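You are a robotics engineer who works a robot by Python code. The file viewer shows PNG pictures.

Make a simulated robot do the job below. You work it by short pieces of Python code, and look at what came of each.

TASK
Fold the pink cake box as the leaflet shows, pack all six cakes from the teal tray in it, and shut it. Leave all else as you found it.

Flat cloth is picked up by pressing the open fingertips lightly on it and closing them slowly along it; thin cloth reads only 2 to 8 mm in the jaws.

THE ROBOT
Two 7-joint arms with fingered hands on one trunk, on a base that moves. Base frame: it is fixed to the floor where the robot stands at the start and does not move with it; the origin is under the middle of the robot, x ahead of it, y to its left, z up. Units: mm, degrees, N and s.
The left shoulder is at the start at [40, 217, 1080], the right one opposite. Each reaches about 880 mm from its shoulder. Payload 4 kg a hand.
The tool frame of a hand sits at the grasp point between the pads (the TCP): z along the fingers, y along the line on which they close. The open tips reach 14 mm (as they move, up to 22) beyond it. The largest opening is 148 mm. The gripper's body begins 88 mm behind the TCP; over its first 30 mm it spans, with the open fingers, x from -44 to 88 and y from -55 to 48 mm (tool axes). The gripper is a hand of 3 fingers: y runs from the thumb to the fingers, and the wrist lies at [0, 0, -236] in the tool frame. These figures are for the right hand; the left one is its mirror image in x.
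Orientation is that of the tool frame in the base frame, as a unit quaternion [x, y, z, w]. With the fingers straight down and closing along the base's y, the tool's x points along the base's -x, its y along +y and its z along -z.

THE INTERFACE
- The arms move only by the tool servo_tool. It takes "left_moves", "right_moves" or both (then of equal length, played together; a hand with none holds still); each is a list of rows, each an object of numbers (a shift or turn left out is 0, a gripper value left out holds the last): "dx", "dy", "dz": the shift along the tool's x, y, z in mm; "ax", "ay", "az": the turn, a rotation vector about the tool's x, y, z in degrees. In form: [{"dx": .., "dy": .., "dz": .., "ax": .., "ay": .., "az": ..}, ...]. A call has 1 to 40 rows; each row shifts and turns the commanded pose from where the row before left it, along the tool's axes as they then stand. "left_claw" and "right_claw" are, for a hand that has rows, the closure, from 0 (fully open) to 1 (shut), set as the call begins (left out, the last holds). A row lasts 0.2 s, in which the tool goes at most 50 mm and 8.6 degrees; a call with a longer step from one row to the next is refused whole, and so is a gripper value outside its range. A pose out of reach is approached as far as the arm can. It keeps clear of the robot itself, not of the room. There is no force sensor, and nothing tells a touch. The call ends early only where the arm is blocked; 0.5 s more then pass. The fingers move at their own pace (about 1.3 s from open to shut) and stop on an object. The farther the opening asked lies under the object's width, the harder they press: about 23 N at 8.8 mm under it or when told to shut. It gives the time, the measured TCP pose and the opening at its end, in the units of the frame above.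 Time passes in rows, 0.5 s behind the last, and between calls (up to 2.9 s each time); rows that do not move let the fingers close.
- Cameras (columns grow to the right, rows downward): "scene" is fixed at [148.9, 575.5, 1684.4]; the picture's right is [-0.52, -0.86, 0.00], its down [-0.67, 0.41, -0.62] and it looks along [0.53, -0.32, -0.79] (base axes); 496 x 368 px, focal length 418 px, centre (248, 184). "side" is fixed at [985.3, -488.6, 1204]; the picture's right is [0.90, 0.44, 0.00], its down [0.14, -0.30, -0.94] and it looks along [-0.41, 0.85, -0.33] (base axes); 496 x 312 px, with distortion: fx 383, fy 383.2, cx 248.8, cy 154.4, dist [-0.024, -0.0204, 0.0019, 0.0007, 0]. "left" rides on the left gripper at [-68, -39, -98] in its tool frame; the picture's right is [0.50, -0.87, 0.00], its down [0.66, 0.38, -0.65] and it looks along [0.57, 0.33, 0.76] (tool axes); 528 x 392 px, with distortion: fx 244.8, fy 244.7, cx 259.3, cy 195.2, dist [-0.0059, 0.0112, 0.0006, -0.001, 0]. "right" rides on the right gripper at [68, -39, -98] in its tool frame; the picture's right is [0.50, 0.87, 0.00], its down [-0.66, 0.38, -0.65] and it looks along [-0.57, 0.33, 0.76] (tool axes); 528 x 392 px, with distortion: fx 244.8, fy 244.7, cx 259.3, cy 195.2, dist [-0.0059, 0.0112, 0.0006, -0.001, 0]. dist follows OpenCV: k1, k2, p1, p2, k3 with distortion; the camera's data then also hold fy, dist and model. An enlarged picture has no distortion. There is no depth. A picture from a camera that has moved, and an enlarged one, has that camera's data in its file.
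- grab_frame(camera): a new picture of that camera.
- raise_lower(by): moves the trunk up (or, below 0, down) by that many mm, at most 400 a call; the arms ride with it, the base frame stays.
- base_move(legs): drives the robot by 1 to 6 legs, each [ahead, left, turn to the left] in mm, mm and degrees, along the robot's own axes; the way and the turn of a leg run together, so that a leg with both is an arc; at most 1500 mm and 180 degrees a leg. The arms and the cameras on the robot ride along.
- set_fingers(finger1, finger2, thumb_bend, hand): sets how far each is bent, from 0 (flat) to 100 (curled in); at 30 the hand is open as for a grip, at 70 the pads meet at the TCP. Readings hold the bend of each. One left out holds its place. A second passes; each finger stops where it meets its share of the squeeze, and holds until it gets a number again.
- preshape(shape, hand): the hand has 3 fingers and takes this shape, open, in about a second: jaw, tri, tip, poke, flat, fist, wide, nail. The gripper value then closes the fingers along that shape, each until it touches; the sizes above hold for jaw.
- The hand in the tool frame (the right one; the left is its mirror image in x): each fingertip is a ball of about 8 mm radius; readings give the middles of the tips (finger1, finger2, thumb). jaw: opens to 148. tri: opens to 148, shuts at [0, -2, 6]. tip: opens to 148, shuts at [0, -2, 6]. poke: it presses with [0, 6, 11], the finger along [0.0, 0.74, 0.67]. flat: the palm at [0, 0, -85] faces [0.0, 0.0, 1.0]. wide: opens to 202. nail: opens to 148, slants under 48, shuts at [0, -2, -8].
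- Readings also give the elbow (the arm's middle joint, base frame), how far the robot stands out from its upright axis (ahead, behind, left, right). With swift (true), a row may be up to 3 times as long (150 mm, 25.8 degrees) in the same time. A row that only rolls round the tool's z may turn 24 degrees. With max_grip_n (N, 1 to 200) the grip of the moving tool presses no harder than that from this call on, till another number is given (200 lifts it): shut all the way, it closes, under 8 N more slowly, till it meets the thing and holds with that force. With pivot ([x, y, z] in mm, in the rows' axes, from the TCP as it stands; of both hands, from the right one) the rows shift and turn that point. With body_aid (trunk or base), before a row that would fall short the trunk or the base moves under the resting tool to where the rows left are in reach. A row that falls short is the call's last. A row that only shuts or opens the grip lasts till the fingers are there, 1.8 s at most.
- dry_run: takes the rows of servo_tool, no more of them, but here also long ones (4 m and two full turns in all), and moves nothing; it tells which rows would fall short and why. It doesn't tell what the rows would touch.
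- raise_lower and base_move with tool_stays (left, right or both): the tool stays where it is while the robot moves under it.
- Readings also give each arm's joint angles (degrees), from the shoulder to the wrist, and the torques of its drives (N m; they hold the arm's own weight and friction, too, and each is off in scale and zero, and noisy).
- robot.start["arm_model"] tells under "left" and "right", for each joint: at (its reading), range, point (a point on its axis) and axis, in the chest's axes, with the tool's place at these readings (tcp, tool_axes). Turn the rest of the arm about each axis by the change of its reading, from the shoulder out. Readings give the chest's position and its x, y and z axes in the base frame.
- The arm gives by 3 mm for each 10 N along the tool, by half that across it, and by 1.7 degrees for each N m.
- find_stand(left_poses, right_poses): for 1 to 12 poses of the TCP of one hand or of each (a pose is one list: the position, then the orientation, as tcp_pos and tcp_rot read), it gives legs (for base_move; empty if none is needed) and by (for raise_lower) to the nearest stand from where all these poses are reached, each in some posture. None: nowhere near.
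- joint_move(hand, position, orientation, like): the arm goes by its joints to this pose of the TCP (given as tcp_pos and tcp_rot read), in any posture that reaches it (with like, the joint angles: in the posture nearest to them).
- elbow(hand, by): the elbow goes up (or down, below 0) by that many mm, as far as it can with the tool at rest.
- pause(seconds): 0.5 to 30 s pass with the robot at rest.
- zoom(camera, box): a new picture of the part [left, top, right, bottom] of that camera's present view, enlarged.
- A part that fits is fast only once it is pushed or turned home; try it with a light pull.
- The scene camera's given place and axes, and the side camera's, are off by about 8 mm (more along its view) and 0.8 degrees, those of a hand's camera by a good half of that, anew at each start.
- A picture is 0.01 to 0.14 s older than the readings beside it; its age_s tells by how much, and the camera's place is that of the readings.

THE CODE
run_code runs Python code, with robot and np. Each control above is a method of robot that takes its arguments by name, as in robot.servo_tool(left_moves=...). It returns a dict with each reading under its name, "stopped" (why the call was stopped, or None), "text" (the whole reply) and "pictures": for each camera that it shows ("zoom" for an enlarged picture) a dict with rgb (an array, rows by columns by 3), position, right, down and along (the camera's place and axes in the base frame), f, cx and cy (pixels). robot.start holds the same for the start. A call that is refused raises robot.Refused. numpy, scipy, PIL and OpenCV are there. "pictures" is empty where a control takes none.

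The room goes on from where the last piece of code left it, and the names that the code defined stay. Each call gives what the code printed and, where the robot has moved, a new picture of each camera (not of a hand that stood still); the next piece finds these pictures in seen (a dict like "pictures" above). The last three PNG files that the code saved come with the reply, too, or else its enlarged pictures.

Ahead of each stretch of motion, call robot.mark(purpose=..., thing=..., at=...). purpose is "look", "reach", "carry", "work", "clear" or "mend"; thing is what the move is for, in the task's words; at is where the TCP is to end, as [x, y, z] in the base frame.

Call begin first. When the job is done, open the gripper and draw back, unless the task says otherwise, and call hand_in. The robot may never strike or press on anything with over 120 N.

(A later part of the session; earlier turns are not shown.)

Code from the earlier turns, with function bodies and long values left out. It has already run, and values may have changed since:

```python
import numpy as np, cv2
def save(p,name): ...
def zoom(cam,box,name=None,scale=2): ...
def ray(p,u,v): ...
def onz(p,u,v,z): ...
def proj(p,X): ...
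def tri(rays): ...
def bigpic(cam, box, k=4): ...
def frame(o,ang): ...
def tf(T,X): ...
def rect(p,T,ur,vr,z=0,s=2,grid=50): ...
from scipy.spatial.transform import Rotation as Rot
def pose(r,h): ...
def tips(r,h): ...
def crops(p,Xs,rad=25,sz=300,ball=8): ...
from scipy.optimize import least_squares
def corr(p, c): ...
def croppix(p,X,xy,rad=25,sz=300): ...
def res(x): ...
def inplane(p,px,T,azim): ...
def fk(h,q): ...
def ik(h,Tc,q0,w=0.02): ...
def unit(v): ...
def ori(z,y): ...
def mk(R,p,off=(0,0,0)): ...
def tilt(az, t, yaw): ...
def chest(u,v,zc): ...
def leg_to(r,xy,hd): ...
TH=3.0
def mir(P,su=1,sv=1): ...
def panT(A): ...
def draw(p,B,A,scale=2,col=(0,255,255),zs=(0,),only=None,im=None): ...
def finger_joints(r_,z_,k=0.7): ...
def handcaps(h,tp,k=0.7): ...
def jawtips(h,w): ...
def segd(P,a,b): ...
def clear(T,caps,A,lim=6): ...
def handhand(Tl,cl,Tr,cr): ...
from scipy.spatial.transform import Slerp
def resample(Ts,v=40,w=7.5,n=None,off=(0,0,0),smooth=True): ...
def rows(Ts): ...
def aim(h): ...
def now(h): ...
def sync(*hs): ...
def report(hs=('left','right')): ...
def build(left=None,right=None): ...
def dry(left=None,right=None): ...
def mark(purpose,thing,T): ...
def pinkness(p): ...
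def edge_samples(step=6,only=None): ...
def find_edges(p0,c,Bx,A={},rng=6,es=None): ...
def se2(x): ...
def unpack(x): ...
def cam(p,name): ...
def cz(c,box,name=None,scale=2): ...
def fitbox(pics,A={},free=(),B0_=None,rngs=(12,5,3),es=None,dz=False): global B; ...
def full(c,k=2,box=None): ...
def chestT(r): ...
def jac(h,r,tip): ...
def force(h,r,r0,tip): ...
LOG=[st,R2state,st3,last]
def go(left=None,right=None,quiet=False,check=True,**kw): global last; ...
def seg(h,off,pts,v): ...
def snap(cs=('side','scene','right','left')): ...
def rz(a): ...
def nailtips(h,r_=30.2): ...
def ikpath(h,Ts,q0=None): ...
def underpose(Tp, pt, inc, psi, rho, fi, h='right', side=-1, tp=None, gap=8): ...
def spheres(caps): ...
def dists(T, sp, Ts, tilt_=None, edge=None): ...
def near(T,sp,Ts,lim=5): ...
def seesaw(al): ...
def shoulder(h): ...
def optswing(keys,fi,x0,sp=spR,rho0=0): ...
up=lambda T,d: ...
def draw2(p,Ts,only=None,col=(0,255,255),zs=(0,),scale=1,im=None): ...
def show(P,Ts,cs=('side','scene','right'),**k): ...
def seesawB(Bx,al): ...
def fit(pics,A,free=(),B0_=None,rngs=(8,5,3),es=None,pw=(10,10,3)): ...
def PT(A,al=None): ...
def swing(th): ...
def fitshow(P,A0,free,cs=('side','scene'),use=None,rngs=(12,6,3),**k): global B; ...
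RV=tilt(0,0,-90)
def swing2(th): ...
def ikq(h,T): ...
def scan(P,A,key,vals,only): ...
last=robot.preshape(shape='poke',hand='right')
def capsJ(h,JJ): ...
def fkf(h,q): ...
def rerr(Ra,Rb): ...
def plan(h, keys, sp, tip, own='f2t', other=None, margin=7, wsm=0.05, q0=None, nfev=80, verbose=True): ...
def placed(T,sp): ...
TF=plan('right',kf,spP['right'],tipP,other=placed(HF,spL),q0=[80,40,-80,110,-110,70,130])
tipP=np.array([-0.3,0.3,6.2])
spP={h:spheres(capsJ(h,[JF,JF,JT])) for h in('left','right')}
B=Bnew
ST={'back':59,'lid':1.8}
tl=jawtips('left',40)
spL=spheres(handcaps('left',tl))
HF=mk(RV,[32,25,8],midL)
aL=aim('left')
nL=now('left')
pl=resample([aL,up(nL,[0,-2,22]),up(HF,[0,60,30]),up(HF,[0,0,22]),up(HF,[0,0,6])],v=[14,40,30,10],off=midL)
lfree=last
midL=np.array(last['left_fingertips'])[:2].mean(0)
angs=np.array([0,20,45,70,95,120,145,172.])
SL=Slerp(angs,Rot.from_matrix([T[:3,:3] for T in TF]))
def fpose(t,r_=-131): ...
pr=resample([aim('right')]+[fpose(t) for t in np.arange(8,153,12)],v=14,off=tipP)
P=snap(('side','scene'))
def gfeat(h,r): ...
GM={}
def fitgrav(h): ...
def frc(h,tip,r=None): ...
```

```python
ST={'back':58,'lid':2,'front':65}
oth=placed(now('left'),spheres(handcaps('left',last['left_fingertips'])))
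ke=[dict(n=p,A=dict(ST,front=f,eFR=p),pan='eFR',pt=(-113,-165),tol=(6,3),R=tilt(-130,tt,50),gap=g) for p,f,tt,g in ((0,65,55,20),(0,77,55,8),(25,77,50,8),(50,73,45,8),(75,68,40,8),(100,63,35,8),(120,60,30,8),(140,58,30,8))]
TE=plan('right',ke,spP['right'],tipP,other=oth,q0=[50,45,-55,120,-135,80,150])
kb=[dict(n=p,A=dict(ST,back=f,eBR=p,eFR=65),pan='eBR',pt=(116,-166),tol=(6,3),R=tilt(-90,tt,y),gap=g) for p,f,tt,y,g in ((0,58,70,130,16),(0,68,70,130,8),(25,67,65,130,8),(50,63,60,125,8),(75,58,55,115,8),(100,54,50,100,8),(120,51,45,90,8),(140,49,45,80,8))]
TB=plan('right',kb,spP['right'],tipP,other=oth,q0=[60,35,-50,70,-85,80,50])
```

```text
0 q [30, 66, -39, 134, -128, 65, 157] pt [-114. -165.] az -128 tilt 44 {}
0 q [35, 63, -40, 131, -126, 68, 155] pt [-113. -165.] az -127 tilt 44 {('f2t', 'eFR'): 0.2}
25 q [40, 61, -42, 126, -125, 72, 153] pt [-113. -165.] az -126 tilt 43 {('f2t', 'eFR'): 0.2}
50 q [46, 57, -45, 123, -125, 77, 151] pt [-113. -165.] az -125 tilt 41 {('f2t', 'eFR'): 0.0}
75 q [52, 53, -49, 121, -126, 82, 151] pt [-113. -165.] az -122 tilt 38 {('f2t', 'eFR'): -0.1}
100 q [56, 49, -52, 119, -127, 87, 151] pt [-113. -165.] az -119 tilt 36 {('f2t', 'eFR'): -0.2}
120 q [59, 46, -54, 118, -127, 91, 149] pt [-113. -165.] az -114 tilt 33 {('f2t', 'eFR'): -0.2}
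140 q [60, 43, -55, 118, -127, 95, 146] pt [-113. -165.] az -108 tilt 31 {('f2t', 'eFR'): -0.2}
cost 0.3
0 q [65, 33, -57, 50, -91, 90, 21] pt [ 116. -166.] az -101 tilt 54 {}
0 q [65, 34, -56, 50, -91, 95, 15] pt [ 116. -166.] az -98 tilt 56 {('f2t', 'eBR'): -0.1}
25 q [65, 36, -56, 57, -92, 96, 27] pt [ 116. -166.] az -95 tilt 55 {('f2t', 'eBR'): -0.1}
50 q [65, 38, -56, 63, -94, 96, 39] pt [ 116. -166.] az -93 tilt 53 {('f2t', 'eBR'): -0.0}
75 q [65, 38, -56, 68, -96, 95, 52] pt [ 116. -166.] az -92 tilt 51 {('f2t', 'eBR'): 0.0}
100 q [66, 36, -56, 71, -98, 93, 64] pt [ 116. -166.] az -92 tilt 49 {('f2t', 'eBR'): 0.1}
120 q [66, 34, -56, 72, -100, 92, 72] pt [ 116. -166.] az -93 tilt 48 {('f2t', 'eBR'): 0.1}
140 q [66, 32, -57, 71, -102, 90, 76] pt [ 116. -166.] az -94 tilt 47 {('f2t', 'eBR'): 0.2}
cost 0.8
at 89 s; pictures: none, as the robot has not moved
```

```python
Rn=aim('right')[:3,:3]; Rs_=Slerp([0,1],Rot.from_matrix([Rn,TE[0][:3,:3]]))
wp=[aim('right')]+[mk(Rs_(s_).as_matrix(),tf(panT({'front':t})['front'],[-128,v_,-11]),tipP) for t,v_,s_ in ((135,-64,0.1),(112,-68,0.3),(88,-75,0.55),(62,-105,0.8))]+[TE[0]]
pr=resample(wp,v=22,off=tipP)
mark('reach','pink cake box front right ear',pr[-1])
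go(right=pr); sync('right')
P=snap(('side','scene','right'))
f=scan(P,ST,'front',list(range(45,90,3)),('front','eFL','eFR'))
A=fitshow(P,dict(ST,front=f),('back','lid','front','eFR','eFL'),cs=('side','right'),use=('side','scene'),rngs=(10,6,3))
```

```text
t 91.0
right tcp [-115.2 -169.5   29.5] off aim [-0.6 -1.   1.6] [-0.1 -0.3 -0.2] w 0.0 bend [78.0, 78.0, 89.0]
   tips [[-139.5, -172.4, 57.1], [-113.4, -191.1, 60.3], [-112.2, -166.5, 24.9]] q [26.2, 64.4, -32.7, 135.5, -129.2, 68.7, 155.6] 
   tq [8.88, 9.65, 5.71, 1.01, 0.4, -0.47, -0.19] tool tips [[16.0, 9.0, -32.0], [-16.2, 8.7, -32.8], [-0.4, -0.3, 6.2]]
front [(45, 2), (48, 2), (51, 3), (54, 4), (57, 3), (60, 5), (63, 9), (66, 17), (69, 17), (72, 19), (75, 12), (78, 4), (81, 5), (84, 1), (87, 7)]
box on table [-101.8    7.3] 3.99 [(134, 0.52), (182, 0.32)] {'back': 57.9, 'lid': 2.0, 'front': 70.6, 'eFR': -1.5, 'eFL': 0.0}
at 91 s; pictures: scene, right, side, a.png, b.png
```

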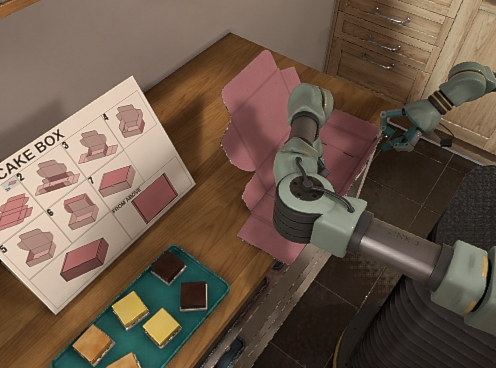

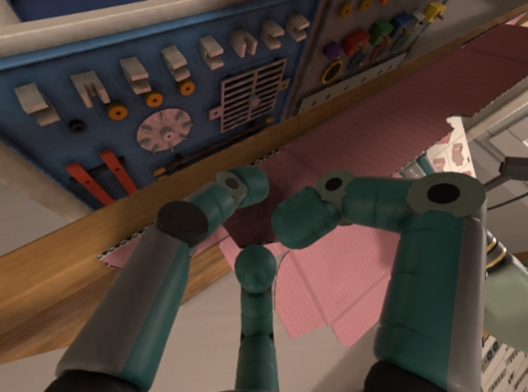

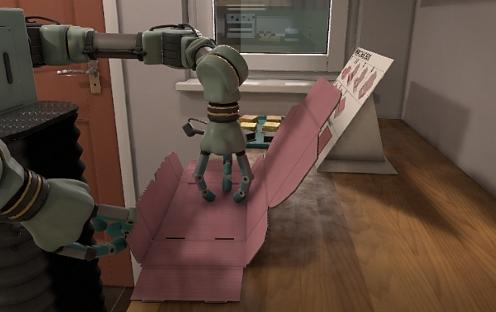

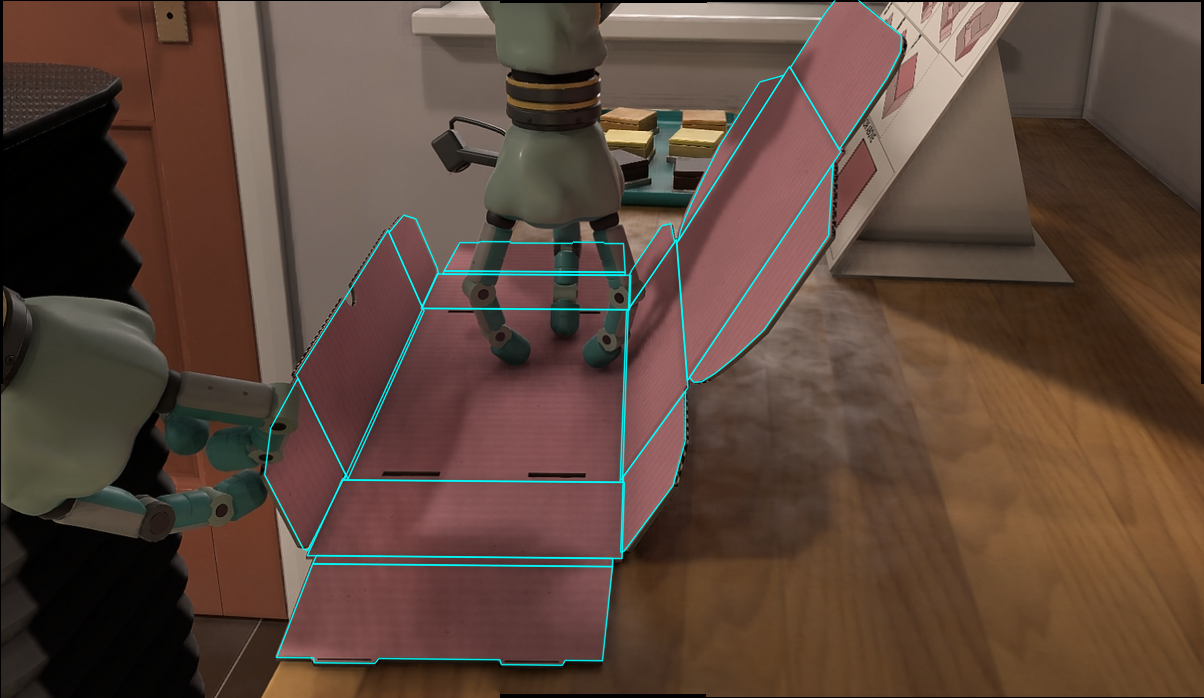

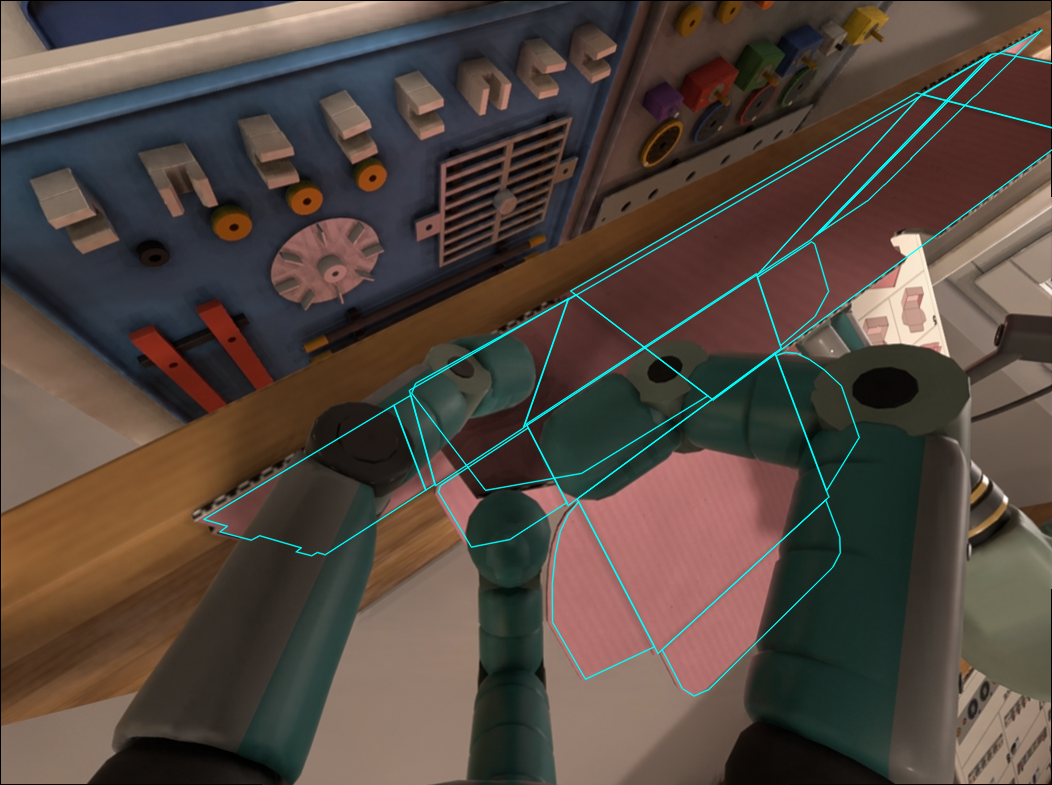

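```python
ST={'back':58,'lid':2,'front':70.6}
def kpose(T,A,pan,pt,gap=8,tip=None): return mk(T[:3,:3],tf(PT(A)[pan],[pt[0],pt[1],-TH-gap]),tipP if tip is None else tip)
wp=[aim('right')]+[kpose(T,dict(k['A'],front=k['A']['front']+5),'eFR',(-113,-165)) for T,k in zip(TE[1:],ke[1:])]
pr=resample(wp,v=14,off=tipP)
mark('work','pink cake box front right ear',pr[-1])
go(right=pr); print(frc('right',tipP))
P=snap(('side','scene'))
show(P,PT(dict(ST,front=63,eFR=138)),('side',))
cz('side',[120,150,240,270],'b.png')
```

```text
t 94.6
right tcp [-59.9 -83.   54.2] off aim [-1.4  1.2 -0.6] [ 0.3 -0.1  0.3] w 0.0 bend [78.0, 78.0, 91.0]
   tips [[-76.9, -86.2, 86.8], [-47.4, -98.9, 85.9], [-58.6, -80.3, 48.8]] q [59.0, 42.8, -53.1, 118.1, -128.1, 97.4, 145.0] 
   tq [16.0, 2.91, 6.6, 0.75, 0.49, -0.02, -0.17] tool tips [[16.0, 9.0, -32.0], [-16.2, 8.7, -32.8], [-0.4, -0.3, 6.2]]
[ 0.5  0.6 -1.3]
at 95 s; pictures: scene, right, side, a.png, b.png
```

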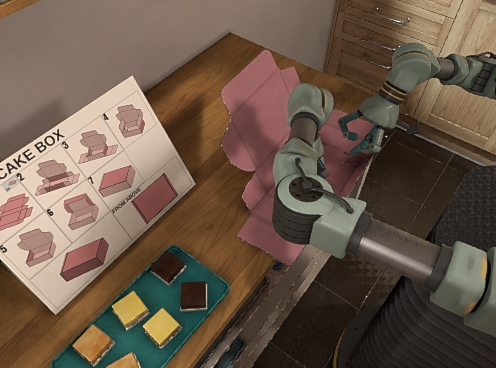

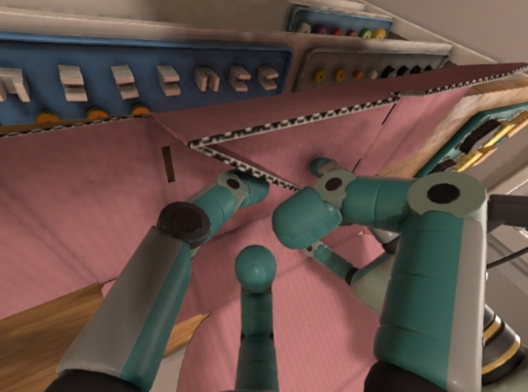

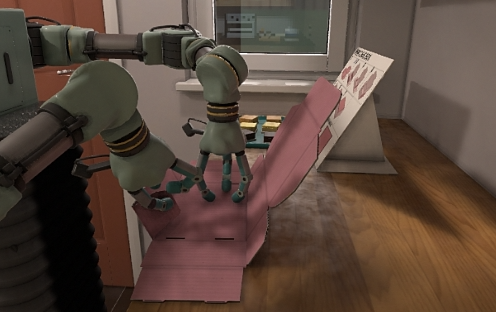

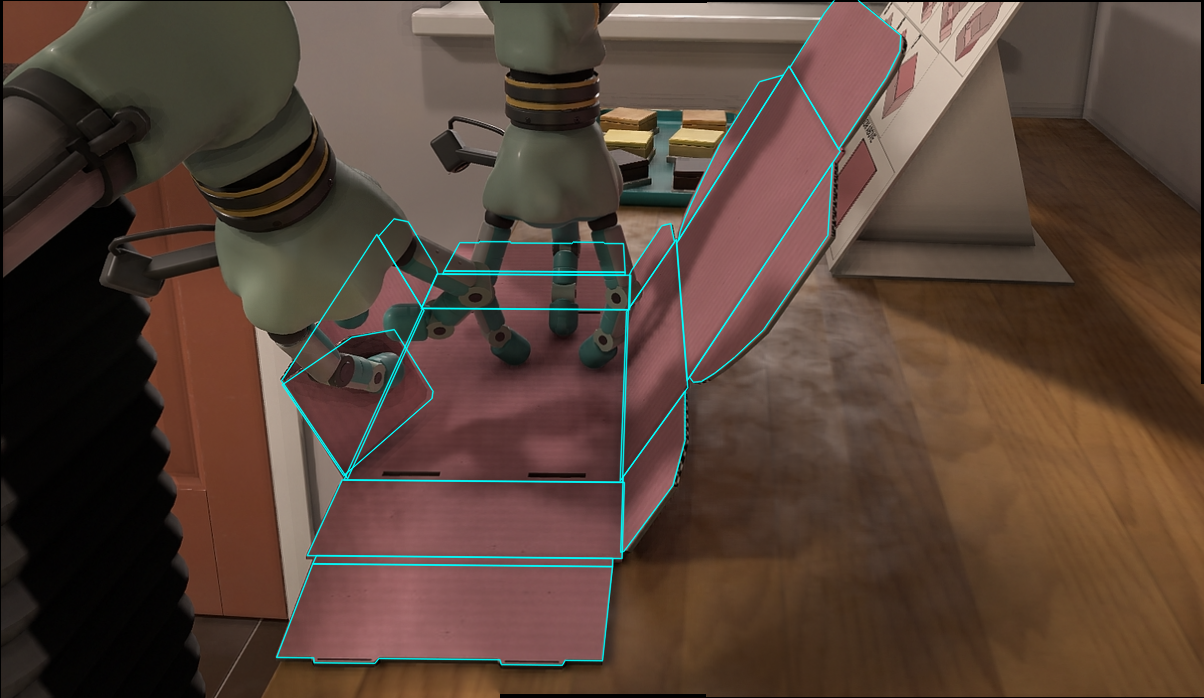

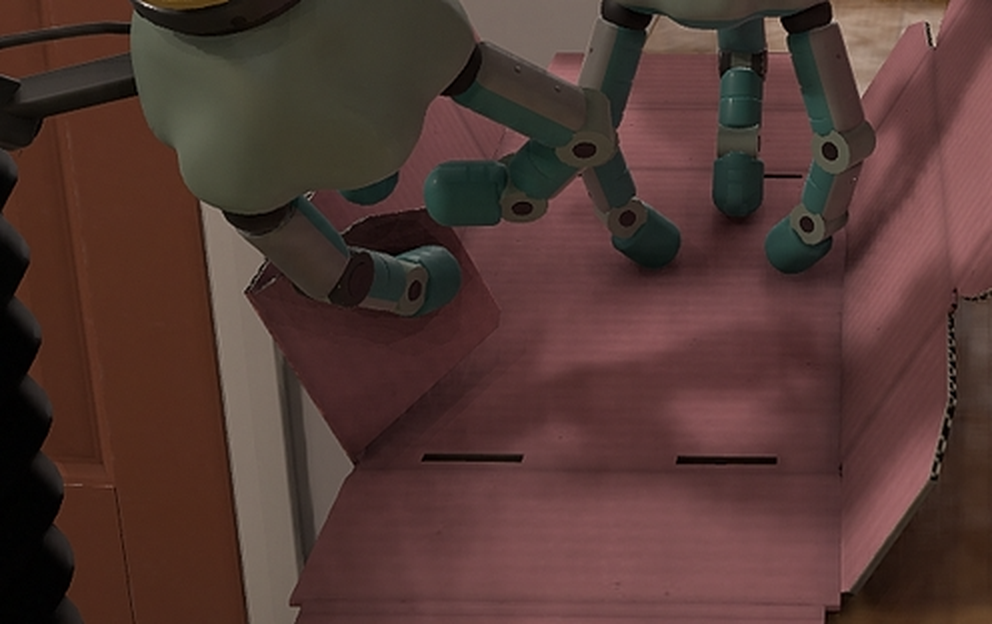

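```python
Rs_=Slerp([0,1],Rot.from_matrix([aim('right')[:3,:3],TB[0][:3,:3]]))
def RT(s_): return mk(Rs_(s_).as_matrix(),[0,0,0])
wp=[aim('right')]+[kpose(RT(s_),dict(ST,front=f,eFR=p),'eFR',(-115,-168)) for p,f,s_ in ((112,66,.06),(85,69,.14),(55,71,.25))]+[mk(Rs_(.55).as_matrix(),[25,-200,55],tipP),mk(Rs_(.9).as_matrix(),[112,-206,34],tipP),TB[0]]
pr=resample(wp,v=[22,22,22,40,35,16],off=tipP)
print([near(T,spP['right'],PT(dict(ST,eFR=70)),3) for T in pr[4:]])
mark('reach','pink cake box back right ear',pr[-1])
go(right=pr); sync('right')
P=snap(('side','scene','left'))
e=scan(P,ST,'eFR',list(range(45,95,4)),('eFR',))
A=fitshow(P,dict(ST,eFR=e),('back','lid','front','eFR','eBR'),cs=('side','scene'),use=('side','scene'),rngs=(6,4,3))
```

```text
[{}, {}, {}, {}, {}, {}, {}, {}, {}, {}]
t 97.8
right tcp [ 113.2 -167.3   24.2] off aim [ 2.1  3.9 -2.2] [-0.  -0.1  0.3] w 0.0 bend [78.0, 78.0, 91.0]
   tips [[90.9, -194.0, 36.5], [112.4, -183.6, 58.1], [114.7, -162.3, 20.7]] q [63.6, 33.4, -52.3, 53.5, -95.5, 91.3, 23.0] 
   tq [19.77, 3.21, 5.5, 1.83, 0.94, 0.15, -0.13] tool tips [[16.0, 9.0, -32.0], [-16.2, 8.7, -32.8], [-0.4, -0.3, 6.2]]
eFR [(45, 1), (49, 3), (53, 3), (57, 4), (61, 6), (65, 6), (69, 6), (73, 3), (77, 2), (81, 1), (85, 0), (89, 1), (93, 0)]
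box on table [-101.6    7.2] 4.04 [(83, 0.51), (182, 0.32)] {'back': 58.1, 'lid': 1.8, 'front': 68.6, 'eFR': 68.6, 'eBR': 0.0}
at 98 s; pictures: scene, right, side, a.png, b.png
```

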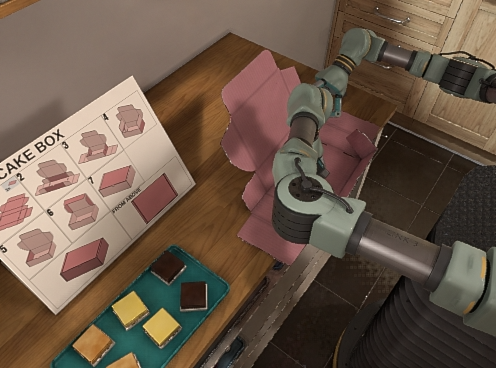

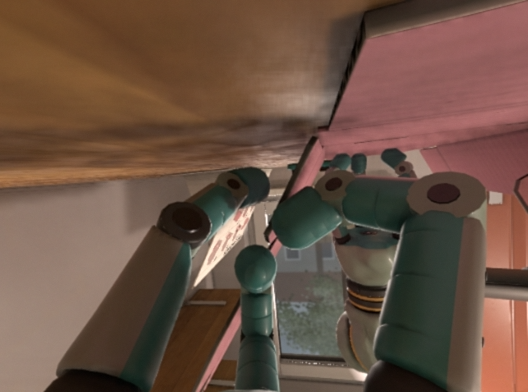

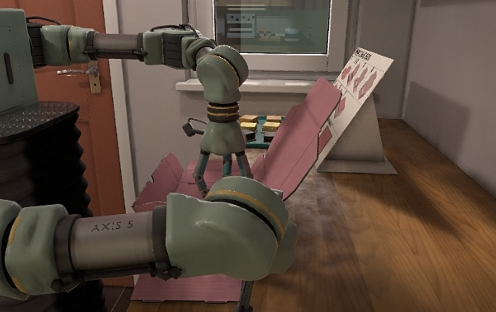

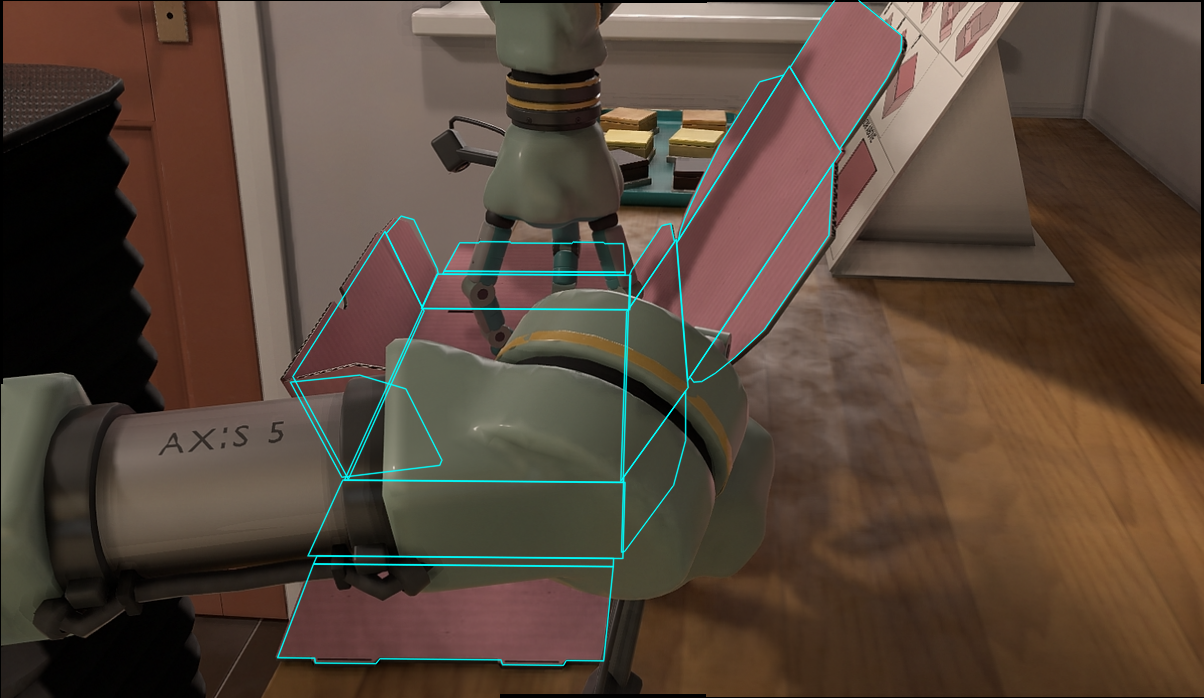

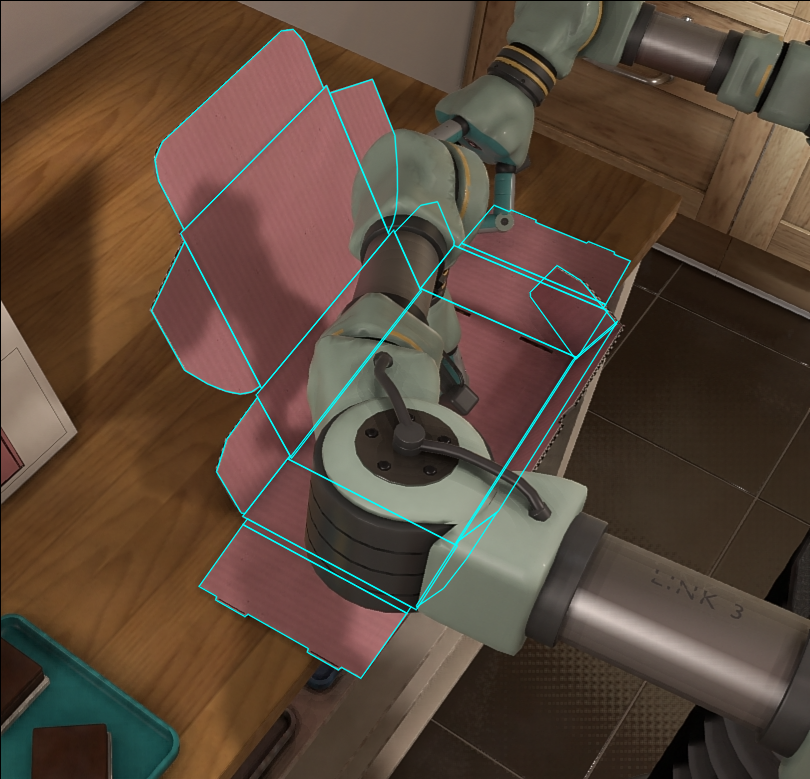

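```python
ST={'back':58,'lid':2,'front':64,'eFR':68}
wp=[aim('right')]+[kpose(T,dict(k['A'],back=b),'eBR',(116,-166)) for T,k,b in zip(TB[1:],kb[1:],(64,65,63,59,56,53,51))]
pr=resample(wp,v=14,off=tipP)
print([{k:v for k,v in near(T,spP['right'],PT(dict(ST,eBR=140)),7).items() if k[1] not in('eBR',)} for T in pr[::2]])
mark('work','pink cake box back right ear',pr[-1])
go(right=pr); print(frc('right',tipP))
P=snap(('side','scene','left'))
show(P,PT(dict(ST,back=52,eBR=138)),('side','left'))
```

```text
[{('cam', 'table'): 2.7}, {}, {}, {}, {}, {}]
t 100.7
right tcp [ 68.5 -86.4  61.3] off aim [-0.5 -1.3  2.2] [-0.1  0.3 -0.1] w 0.0 bend [78.0, 78.0, 92.0]
   tips [[49.0, -105.9, 85.8], [80.2, -102.7, 93.1], [68.3, -81.1, 57.7]] q [65.9, 33.0, -55.5, 74.2, -102.9, 91.1, 78.3] 
   tq [19.29, 1.8, 5.89, 2.3, 0.65, -0.16, -0.12] tool tips [[16.0, 9.0, -32.0], [-16.2, 8.7, -32.8], [0.3, 1.0, 6.3]]
[-0.9 -1.3  0.6]
at 101 s; pictures: scene, right, side, a.png, b.png
```

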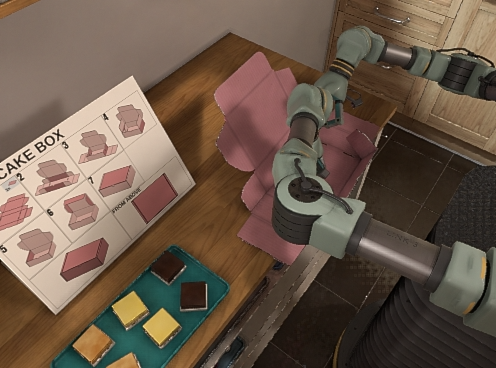

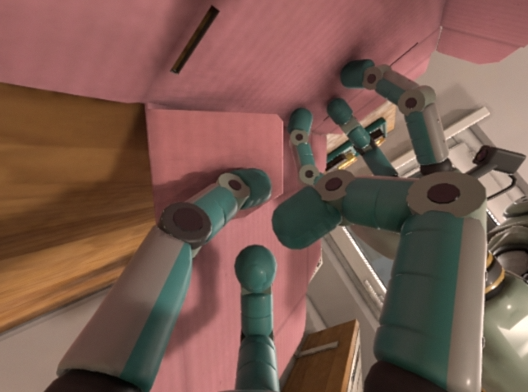

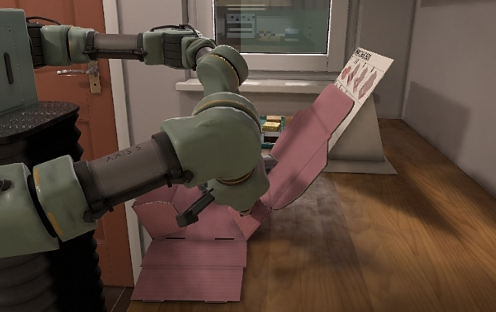

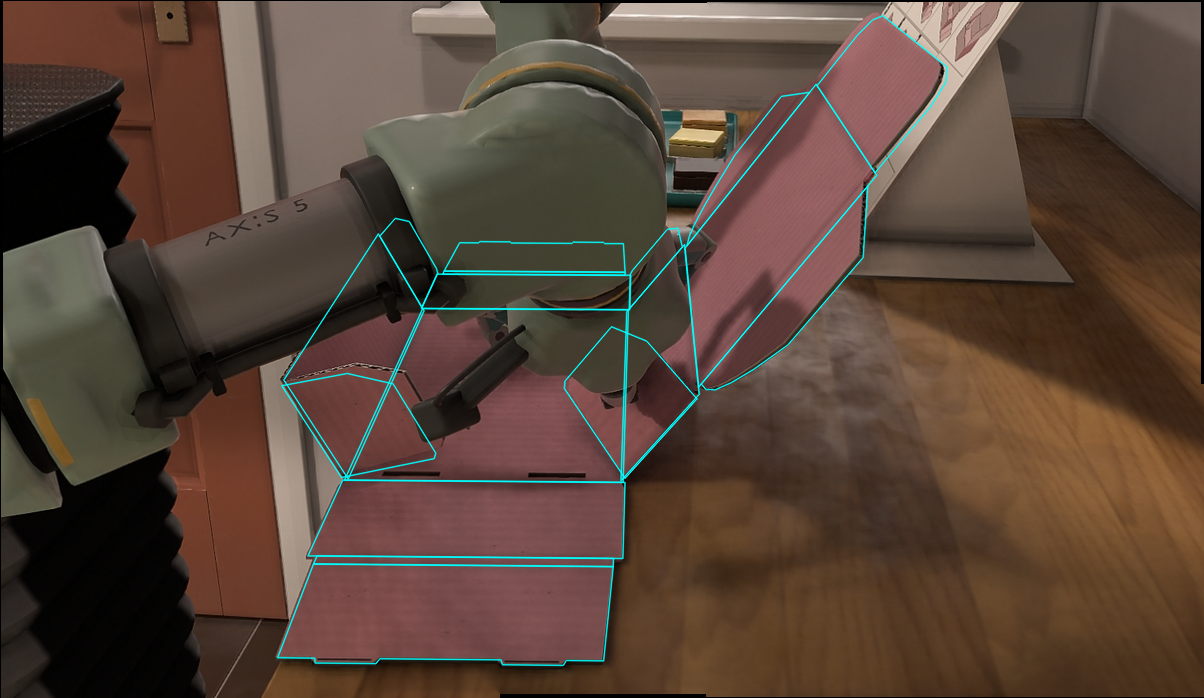

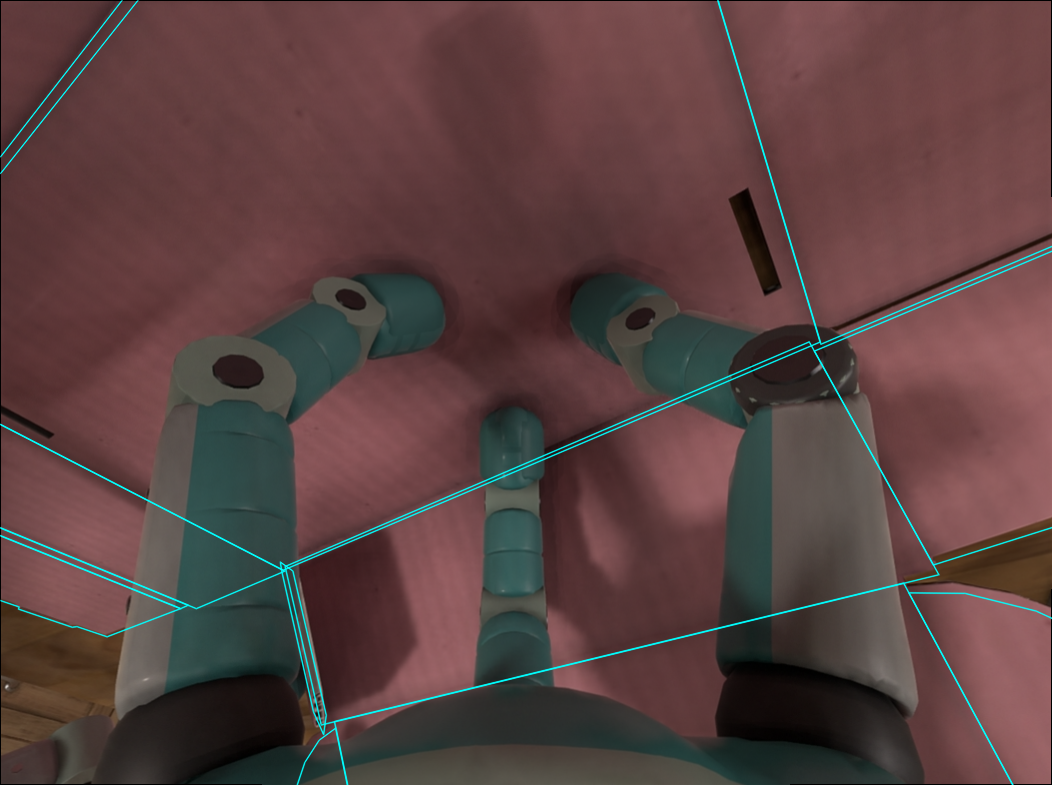

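```python
ST={'back':55,'lid':2,'front':64,'eFR':75,'eBR':70}
Rpush=tilt(-110,32,150)
Rs_=Slerp([0,1],Rot.from_matrix([aim('right')[:3,:3],Rpush]))
wp=[aim('right')]+[kpose(RT(s_),dict(ST,back=f,eBR=p),'eBR',(117,-168)) for p,f,s_ in ((112,54,.1),(85,55,.25),(55,55,.45))]+[mk(Rs_(.8).as_matrix(),[85,-215,35],tipP),mk(Rpush,[88,-228,12],tipP)]
pr=resample(wp,v=[22,22,22,35,16],off=tipP)
print([near(T,spP['right'],PT(ST),3) for T in pr[4:]], near(mk(Rpush,[78,-228,5],tipP),spP['right'],PT(ST),4))
pl=[aim('left')]*(len(pr)-3)+resample([aim('left'),up(aim('left'),[0,0,7.5])],n=2)
dry(pl,pr+resample([pr[-1],mk(Rpush,[86,-228,2],tipP),mk(Rpush,[55,-228,2],tipP)],v=8,off=tipP)[1:])
mark('reach','pink cake box',pr[-1])
go(pl,pr); sync('right'); print(frc('left',midL))
```

```text
[{}, {}, {}, {}, {}] {('f2t', 'iR'): -0.2, ('f2t', 'table'): -0.2}
14 rows: every row is in reach
left fingertips at the last pose, as now bent (base frame): [[616.0, 99.0, 869.0], [660.0, 117.0, 869.0], [622.0, 147.0, 869.0]]
right fingertips at the last pose, as now bent (base frame): [[765.0, -146.0, 892.0], [768.0, -120.0, 910.0], [773.0, -113.0, 867.0]]
t 103.0
left tcp [27.6 40.6 14.2] off aim [ 1.1 -0.2  3.7] [-0.4 -0.   0.3] w 39.2 bend [59.0, 59.0, 59.0]
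   tips [[2.5, 26.8, 7.9], [52.1, 25.2, 8.7], [29.5, 68.2, 8.1]] q [89.0, 13.6, -94.6, 81.2, -122.0, 102.0, 127.1] 
   tq [14.71, -0.15, 4.87, 0.0, 0.33, 0.42, -0.05] tool tips [[-24.4, 14.9, 6.4], [25.2, 14.3, 5.6], [0.7, -27.7, 5.9]]
right tcp [  86.2 -233.5   17.1] off aim [-0.8 -2.1  0. ] [ 0.3  0.  -0.1] w 0.0 bend [78.0, 78.0, 90.0]
   tips [[65.3, -256.8, 36.6], [79.9, -234.1, 54.2], [87.0, -231.1, 11.5]] q [70.8, 43.2, -65.6, 70.3, -108.1, 89.3, 21.0] 
   tq [18.49, 3.17, 6.57, 1.51, 0.57, -0.08, -0.13] tool tips [[16.0, 9.0, -32.0], [-16.2, 8.7, -32.8], [0.8, -0.1, 6.1]]
[1.7 0.1 6.9]
at 103 s; pictures: scene, right, side
```

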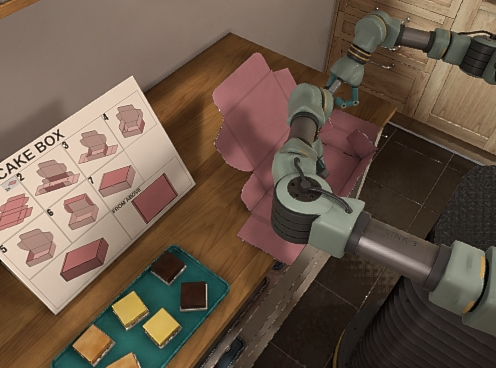

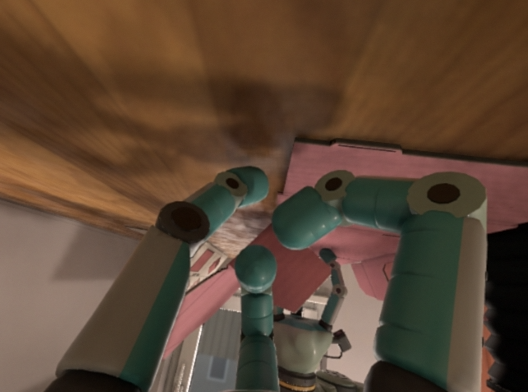

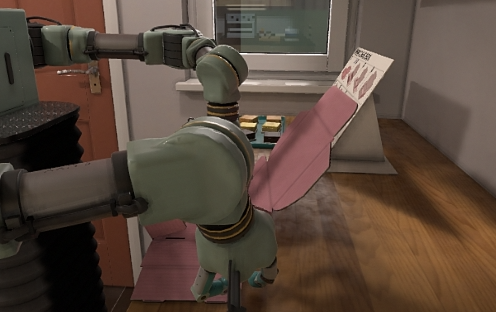

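```python
pr=resample([aim('right'),mk(Rpush,[84,-230,1.5],tipP),mk(Rpush,[47,-234,1.5],tipP)],v=[5,8],off=tipP,smooth=False)
mark('work','pink cake box',pr[-1])
go(right=pr); print(frc('right',tipP))
P=snap(('side','scene'))
B=B@frame([28,40,0],-6)@frame([-28,-40,0],0)
A=fitshow(P,ST,('back','lid','front','eFR'),cs=('side','scene'),rngs=(12,6,3))
```

```text
t 105.1
right tcp [  49.7 -236.1   12. ] off aim [3.7 1.3 5.4] [-0.1 -0.6 -0.3] w 0.0 bend [78.0, 78.0, 91.0]
   tips [[28.6, -259.3, 31.5], [43.1, -236.5, 49.0], [51.9, -233.0, 5.3]] q [65.2, 48.8, -61.6, 82.1, -110.3, 87.6, 26.8] 
   tq [12.3, 5.12, 3.53, 1.23, 0.42, 1.01, -0.12] tool tips [[16.0, 9.0, -32.0], [-16.2, 8.7, -32.8], [0.3, -1.0, 7.7]]
[4.7 0.8 5.7]
box on table [-108.7    9.6] 0.03 [(94, 0.41), (204, 0.29)] {'back': 51.3, 'lid': 1.7, 'front': 63.8, 'eFR': 72.8, 'eBR': 70}
at 105 s; pictures: scene, right, side, a.png, b.png
```

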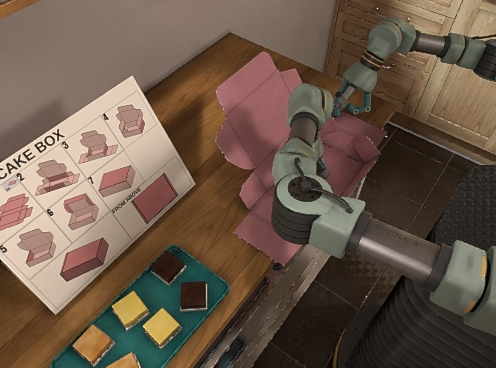

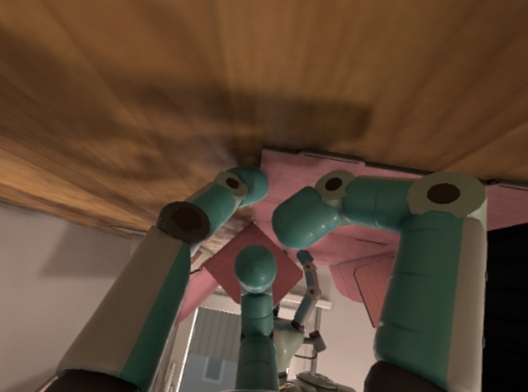

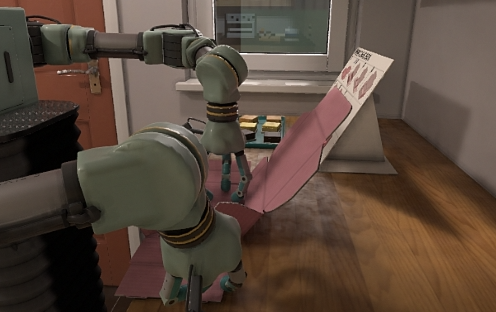

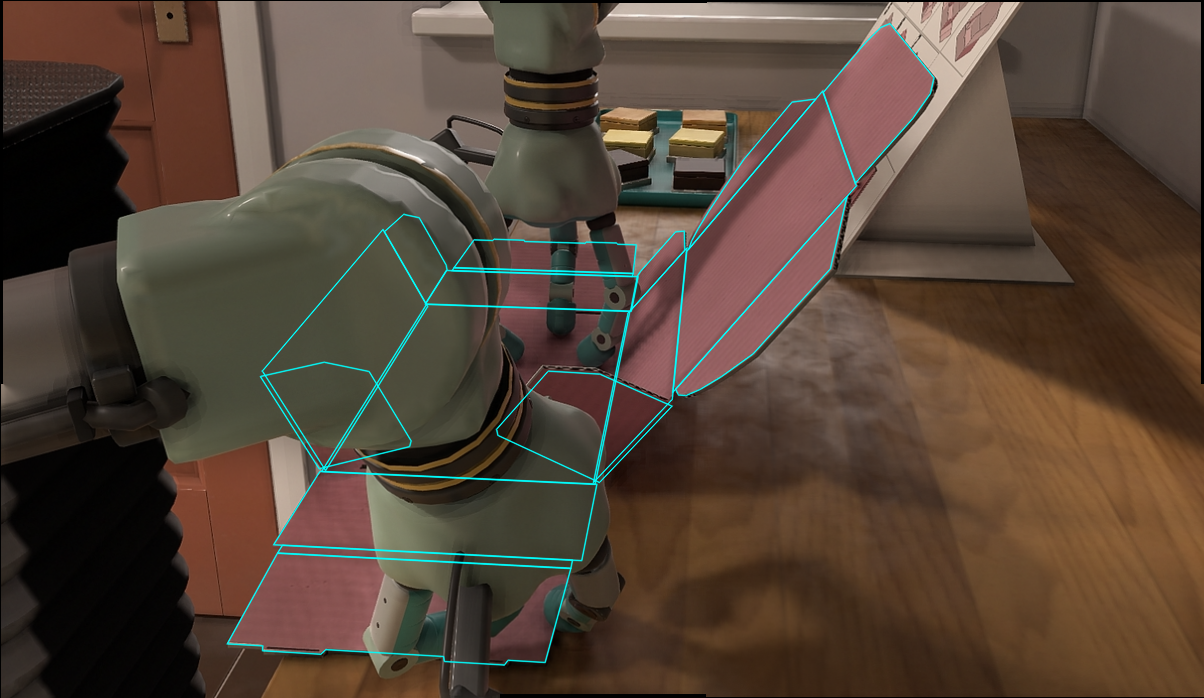

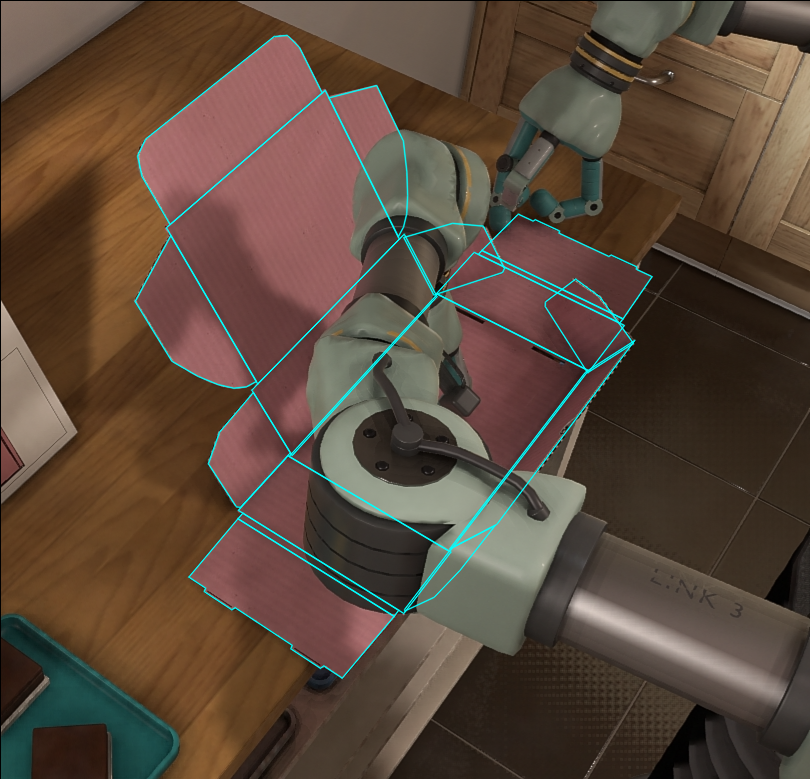

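```python
ST={'back':51.3,'lid':1.7,'front':63.8,'eFR':73,'eBR':73}
def jawJ(w):
    r_=w/2+8; return finger_joints(r_,6,0.55)
def spJ(h,w): J=jawJ(w); return spheres(capsJ(h,[J,J,J]))
print(jawJ(84),jawJ(18))
tj=jawtips('right',84); sp84=spJ('right',84)
def side(n,o,rho,**k):
    A=dict(ST); A.update({'o'+n:o,'s'+n:rho/2,'i'+n:rho/2}); A.update(k); return A
def rollpose(n,rho,zt,o=90,L=50,u0=-8,gapT=0,A=None):
    # thumb outside the outer wall at height zt, two fingers on the inner wall; returns pose and opening
    sg=-1 if n=='R' else 1; Ts=panT(side(n,o,rho))
    F=tf(Ts['i'+n],[u0,sg*(191+L),-11]); Th=tf(Ts['o'+n],[u0,sg*(118+zt),-11-gapT]); d=F-Th; r_=np.linalg.norm(d)/1.5
    y=unit(d); z=np.cross(y,[1,0,0])*(-sg)
    return mk(ori(z,y),Th,[0,-r_,6]),2*(r_-8)
for rho,zt,g in ((14,48,4),(45,48,3),(90,48,1),(135,38,0),(160,27,0),(180,19,0)):
    T,w=rollpose('R',rho,zt,gapT=g); A=side('R',90,rho,eFR=90,eBR=90,**({'back':85,'front':85} if rho>100 else {}))
    print(rho,round(w),T[:3,2],near(T,spJ('right',w),PT(A),6),ikpath('right',[T],np.array([50,45,-45,90,-90,80,90])))
oth=placed(now('left'),spheres(handcaps('left',last['left_fingertips'])))
ks=[dict(n=o,A=side('R',o,rho),pan='iR',pt=(u,-241),tol=(tu,3),gap=g,R=tilt(az,t,az+180),wR=0.03) for o,rho,u,tu,g,az,t in ((0,0,-59,1,14,-100,88),(12,10,-59,1,8,-100,88),(28,12,-59,2,8,-100,88),(45,14,-45,10,8,-97,85),(60,14,0,10,8,-93,85),(75,14,35,3,8,-90,82))]
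TS=plan('right',ks,sp84,tj[1],own=['f0t','f1t'],other=oth,q0=[25,60,-40,100,-70,70,90])
```

```text
[[ 38.   -86.  ]
 [ 63.55 -45.36]
 [ 59.49 -11.61]
 [ 50.     6.  ]] [[ 38.   -86.  ]
 [ 46.02 -38.67]
 [ 31.22  -8.07]
 [ 17.     6.  ]]
14 88 [ 0.    0.98 -0.22] {('f2t', 'oR'): 4.0, ('f0t', 'iR'): 0.0, ('f1t', 'iR'): 0.0} [[ 43.  44. -36.  89. -76.  82.  86.   0.]]
45 90 [ 0.    0.84 -0.55] {('f2t', 'oR'): 3.0, ('f0t', 'iR'): 0.0, ('f1t', 'iR'): 0.0} [[ 55.  45. -47.  97. -93.  84. 104.   0.]]
90 81 [ 0.    0.45 -0.89] {('f2t', 'oR'): 1.0, ('f0t', 'iR'): -0.0, ('f1t', 'iR'): -0.0} [[  73.   38.  -65.  100. -118.  101.  119.    0.]]
135 61 [ 0.    0.04 -1.  ] {('f2t', 'eFR'): 2.5, ('f2t', 'oR'): -0.0, ('f0t', 'iR'): -0.0, ('f1t', 'iR'): -0.0} [[  85.   28.  -83.   97. -131.  113.  122.    0.]]
160 40 [ 0.   -0.07 -1.  ] {('f2t', 'eFR'): 2.5, ('f2t', 'oR'): 0.0, ('f0t', 'iR'): -0.0, ('f1t', 'iR'): -0.0} [[  86.   25.  -89.   96. -133.  115.  122.    0.]]
180 18 [ 0.  -0.1 -1. ] {('f0t', 'eFR'): 4.0, ('f2t', 'eFR'): 2.5, ('f1t', 'eBR'): 4.0, ('f2t', 'oR'): 0.0, ('f0t', 'iR'): -0.0, ('f1t', 'iR'): -0.0} [[  86.   26.  -90.   96. -134.  116.  122.    0.]]
0 q [-2, 42, -17, 81, -43, 80, 44] pt [ -59. -241.] az -114 tilt 106 {('f1m', 'table'): 4.0}
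12 q [4, 49, -21, 85, -44, 84, 56] pt [ -59. -241.] az -104 tilt 103 {('f1t', 'iR'): 0.0}
28 q [8, 57, -22, 95, -49, 76, 64] pt [ -59. -241.] az -100 tilt 91 {('f1t', 'iR'): 0.0}
45 q [17, 59, -26, 98, -55, 74, 72] pt [ -45. -241.] az -96 tilt 86 {('f1t', 'iR'): 0.0}
60 q [31, 52, -32, 90, -62, 81, 74] pt [   0. -241.] az -92 tilt 84 {('f1t', 'iR'): 0.0}
75 q [41, 47, -37, 84, -68, 85, 76] pt [  35. -241.] az -90 tilt 82 {('f0t', 'iR'): -0.0, ('f1t', 'iR'): 0.0}
cost 1.5
at 105 s; pictures: none, as the robot has not moved
```

```python
aR=aim('right'); Rs_=Slerp([0,1],Rot.from_matrix([aR[:3,:3],TS[0][:3,:3]]))
W1=mk(Rs_(.35).as_matrix(),[10,-290,105],tipP)
p1=resample([aR,up(now('right'),[4,-3,18]),W1],v=[12,35],off=tipP)
sp148=spJ('right',148); print(near(W1,sp148,PT(ST),15))
W2=mk(Rs_(.8).as_matrix(),TS[0][:3,3]+[-22,-40,95]); W3=up(TS[0],[-18,-28,5])
p2=resample([W1,W2,W3,TS[0]],v=[40,35,14])
print([near(T,sp84,PT(ST),5) for T in p2])
dry(None,p1+p2[1:])
pl=resample([aim('left'),up(aim('left'),[0,0,-7.5])],n=3)
mark('reach','pink cake box right side wall',p2[-1])
go(pl,p1,quiet=True)
last=robot.preshape(shape='jaw',hand='right')
go(right=p2,right_claw=0.43); sync('right'); print(frc('left',midL))
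P=snap(('side','right'))
show(P,PT(ST),('right',)); cz('side',[60,230,200,312],'b.png')
```

```text
{}
[{}, {}, {}, {}, {}, {}, {}, {}, {}, {}, {}, {}, {}, {('f1m', 'table'): 4.0}]
21 rows: every row is in reach
right fingertips at the last pose, as now bent (base frame): [[589.0, -205.0, 828.0], [620.0, -206.0, 825.0], [606.0, -165.0, 828.0]]
t 111.5
right tcp [-101.8 -222.6  -38.6] off aim [-0.6 -0.3 -0.7] [-0.1 -0.1  0.1] w 84.7 bend [47.0, 48.0, 47.0]
   tips [[-139.0, -208.5, -8.2], [-60.1, -242.1, -17.1], [-98.9, -202.5, -85.3]] q [5.6, 52.4, -39.5, 82.3, -21.1, 76.5, 28.6] 
   tq [8.06, 10.78, 4.86, 2.85, 0.85, 0.61, -0.02] tool tips [[42.8, 25.3, 6.2], [-43.4, 25.7, 5.5], [0.2, -50.7, 5.5]]
[-2.5  4.6 20.3]
at 111 s; pictures: scene, right, side, a.png, b.png
```

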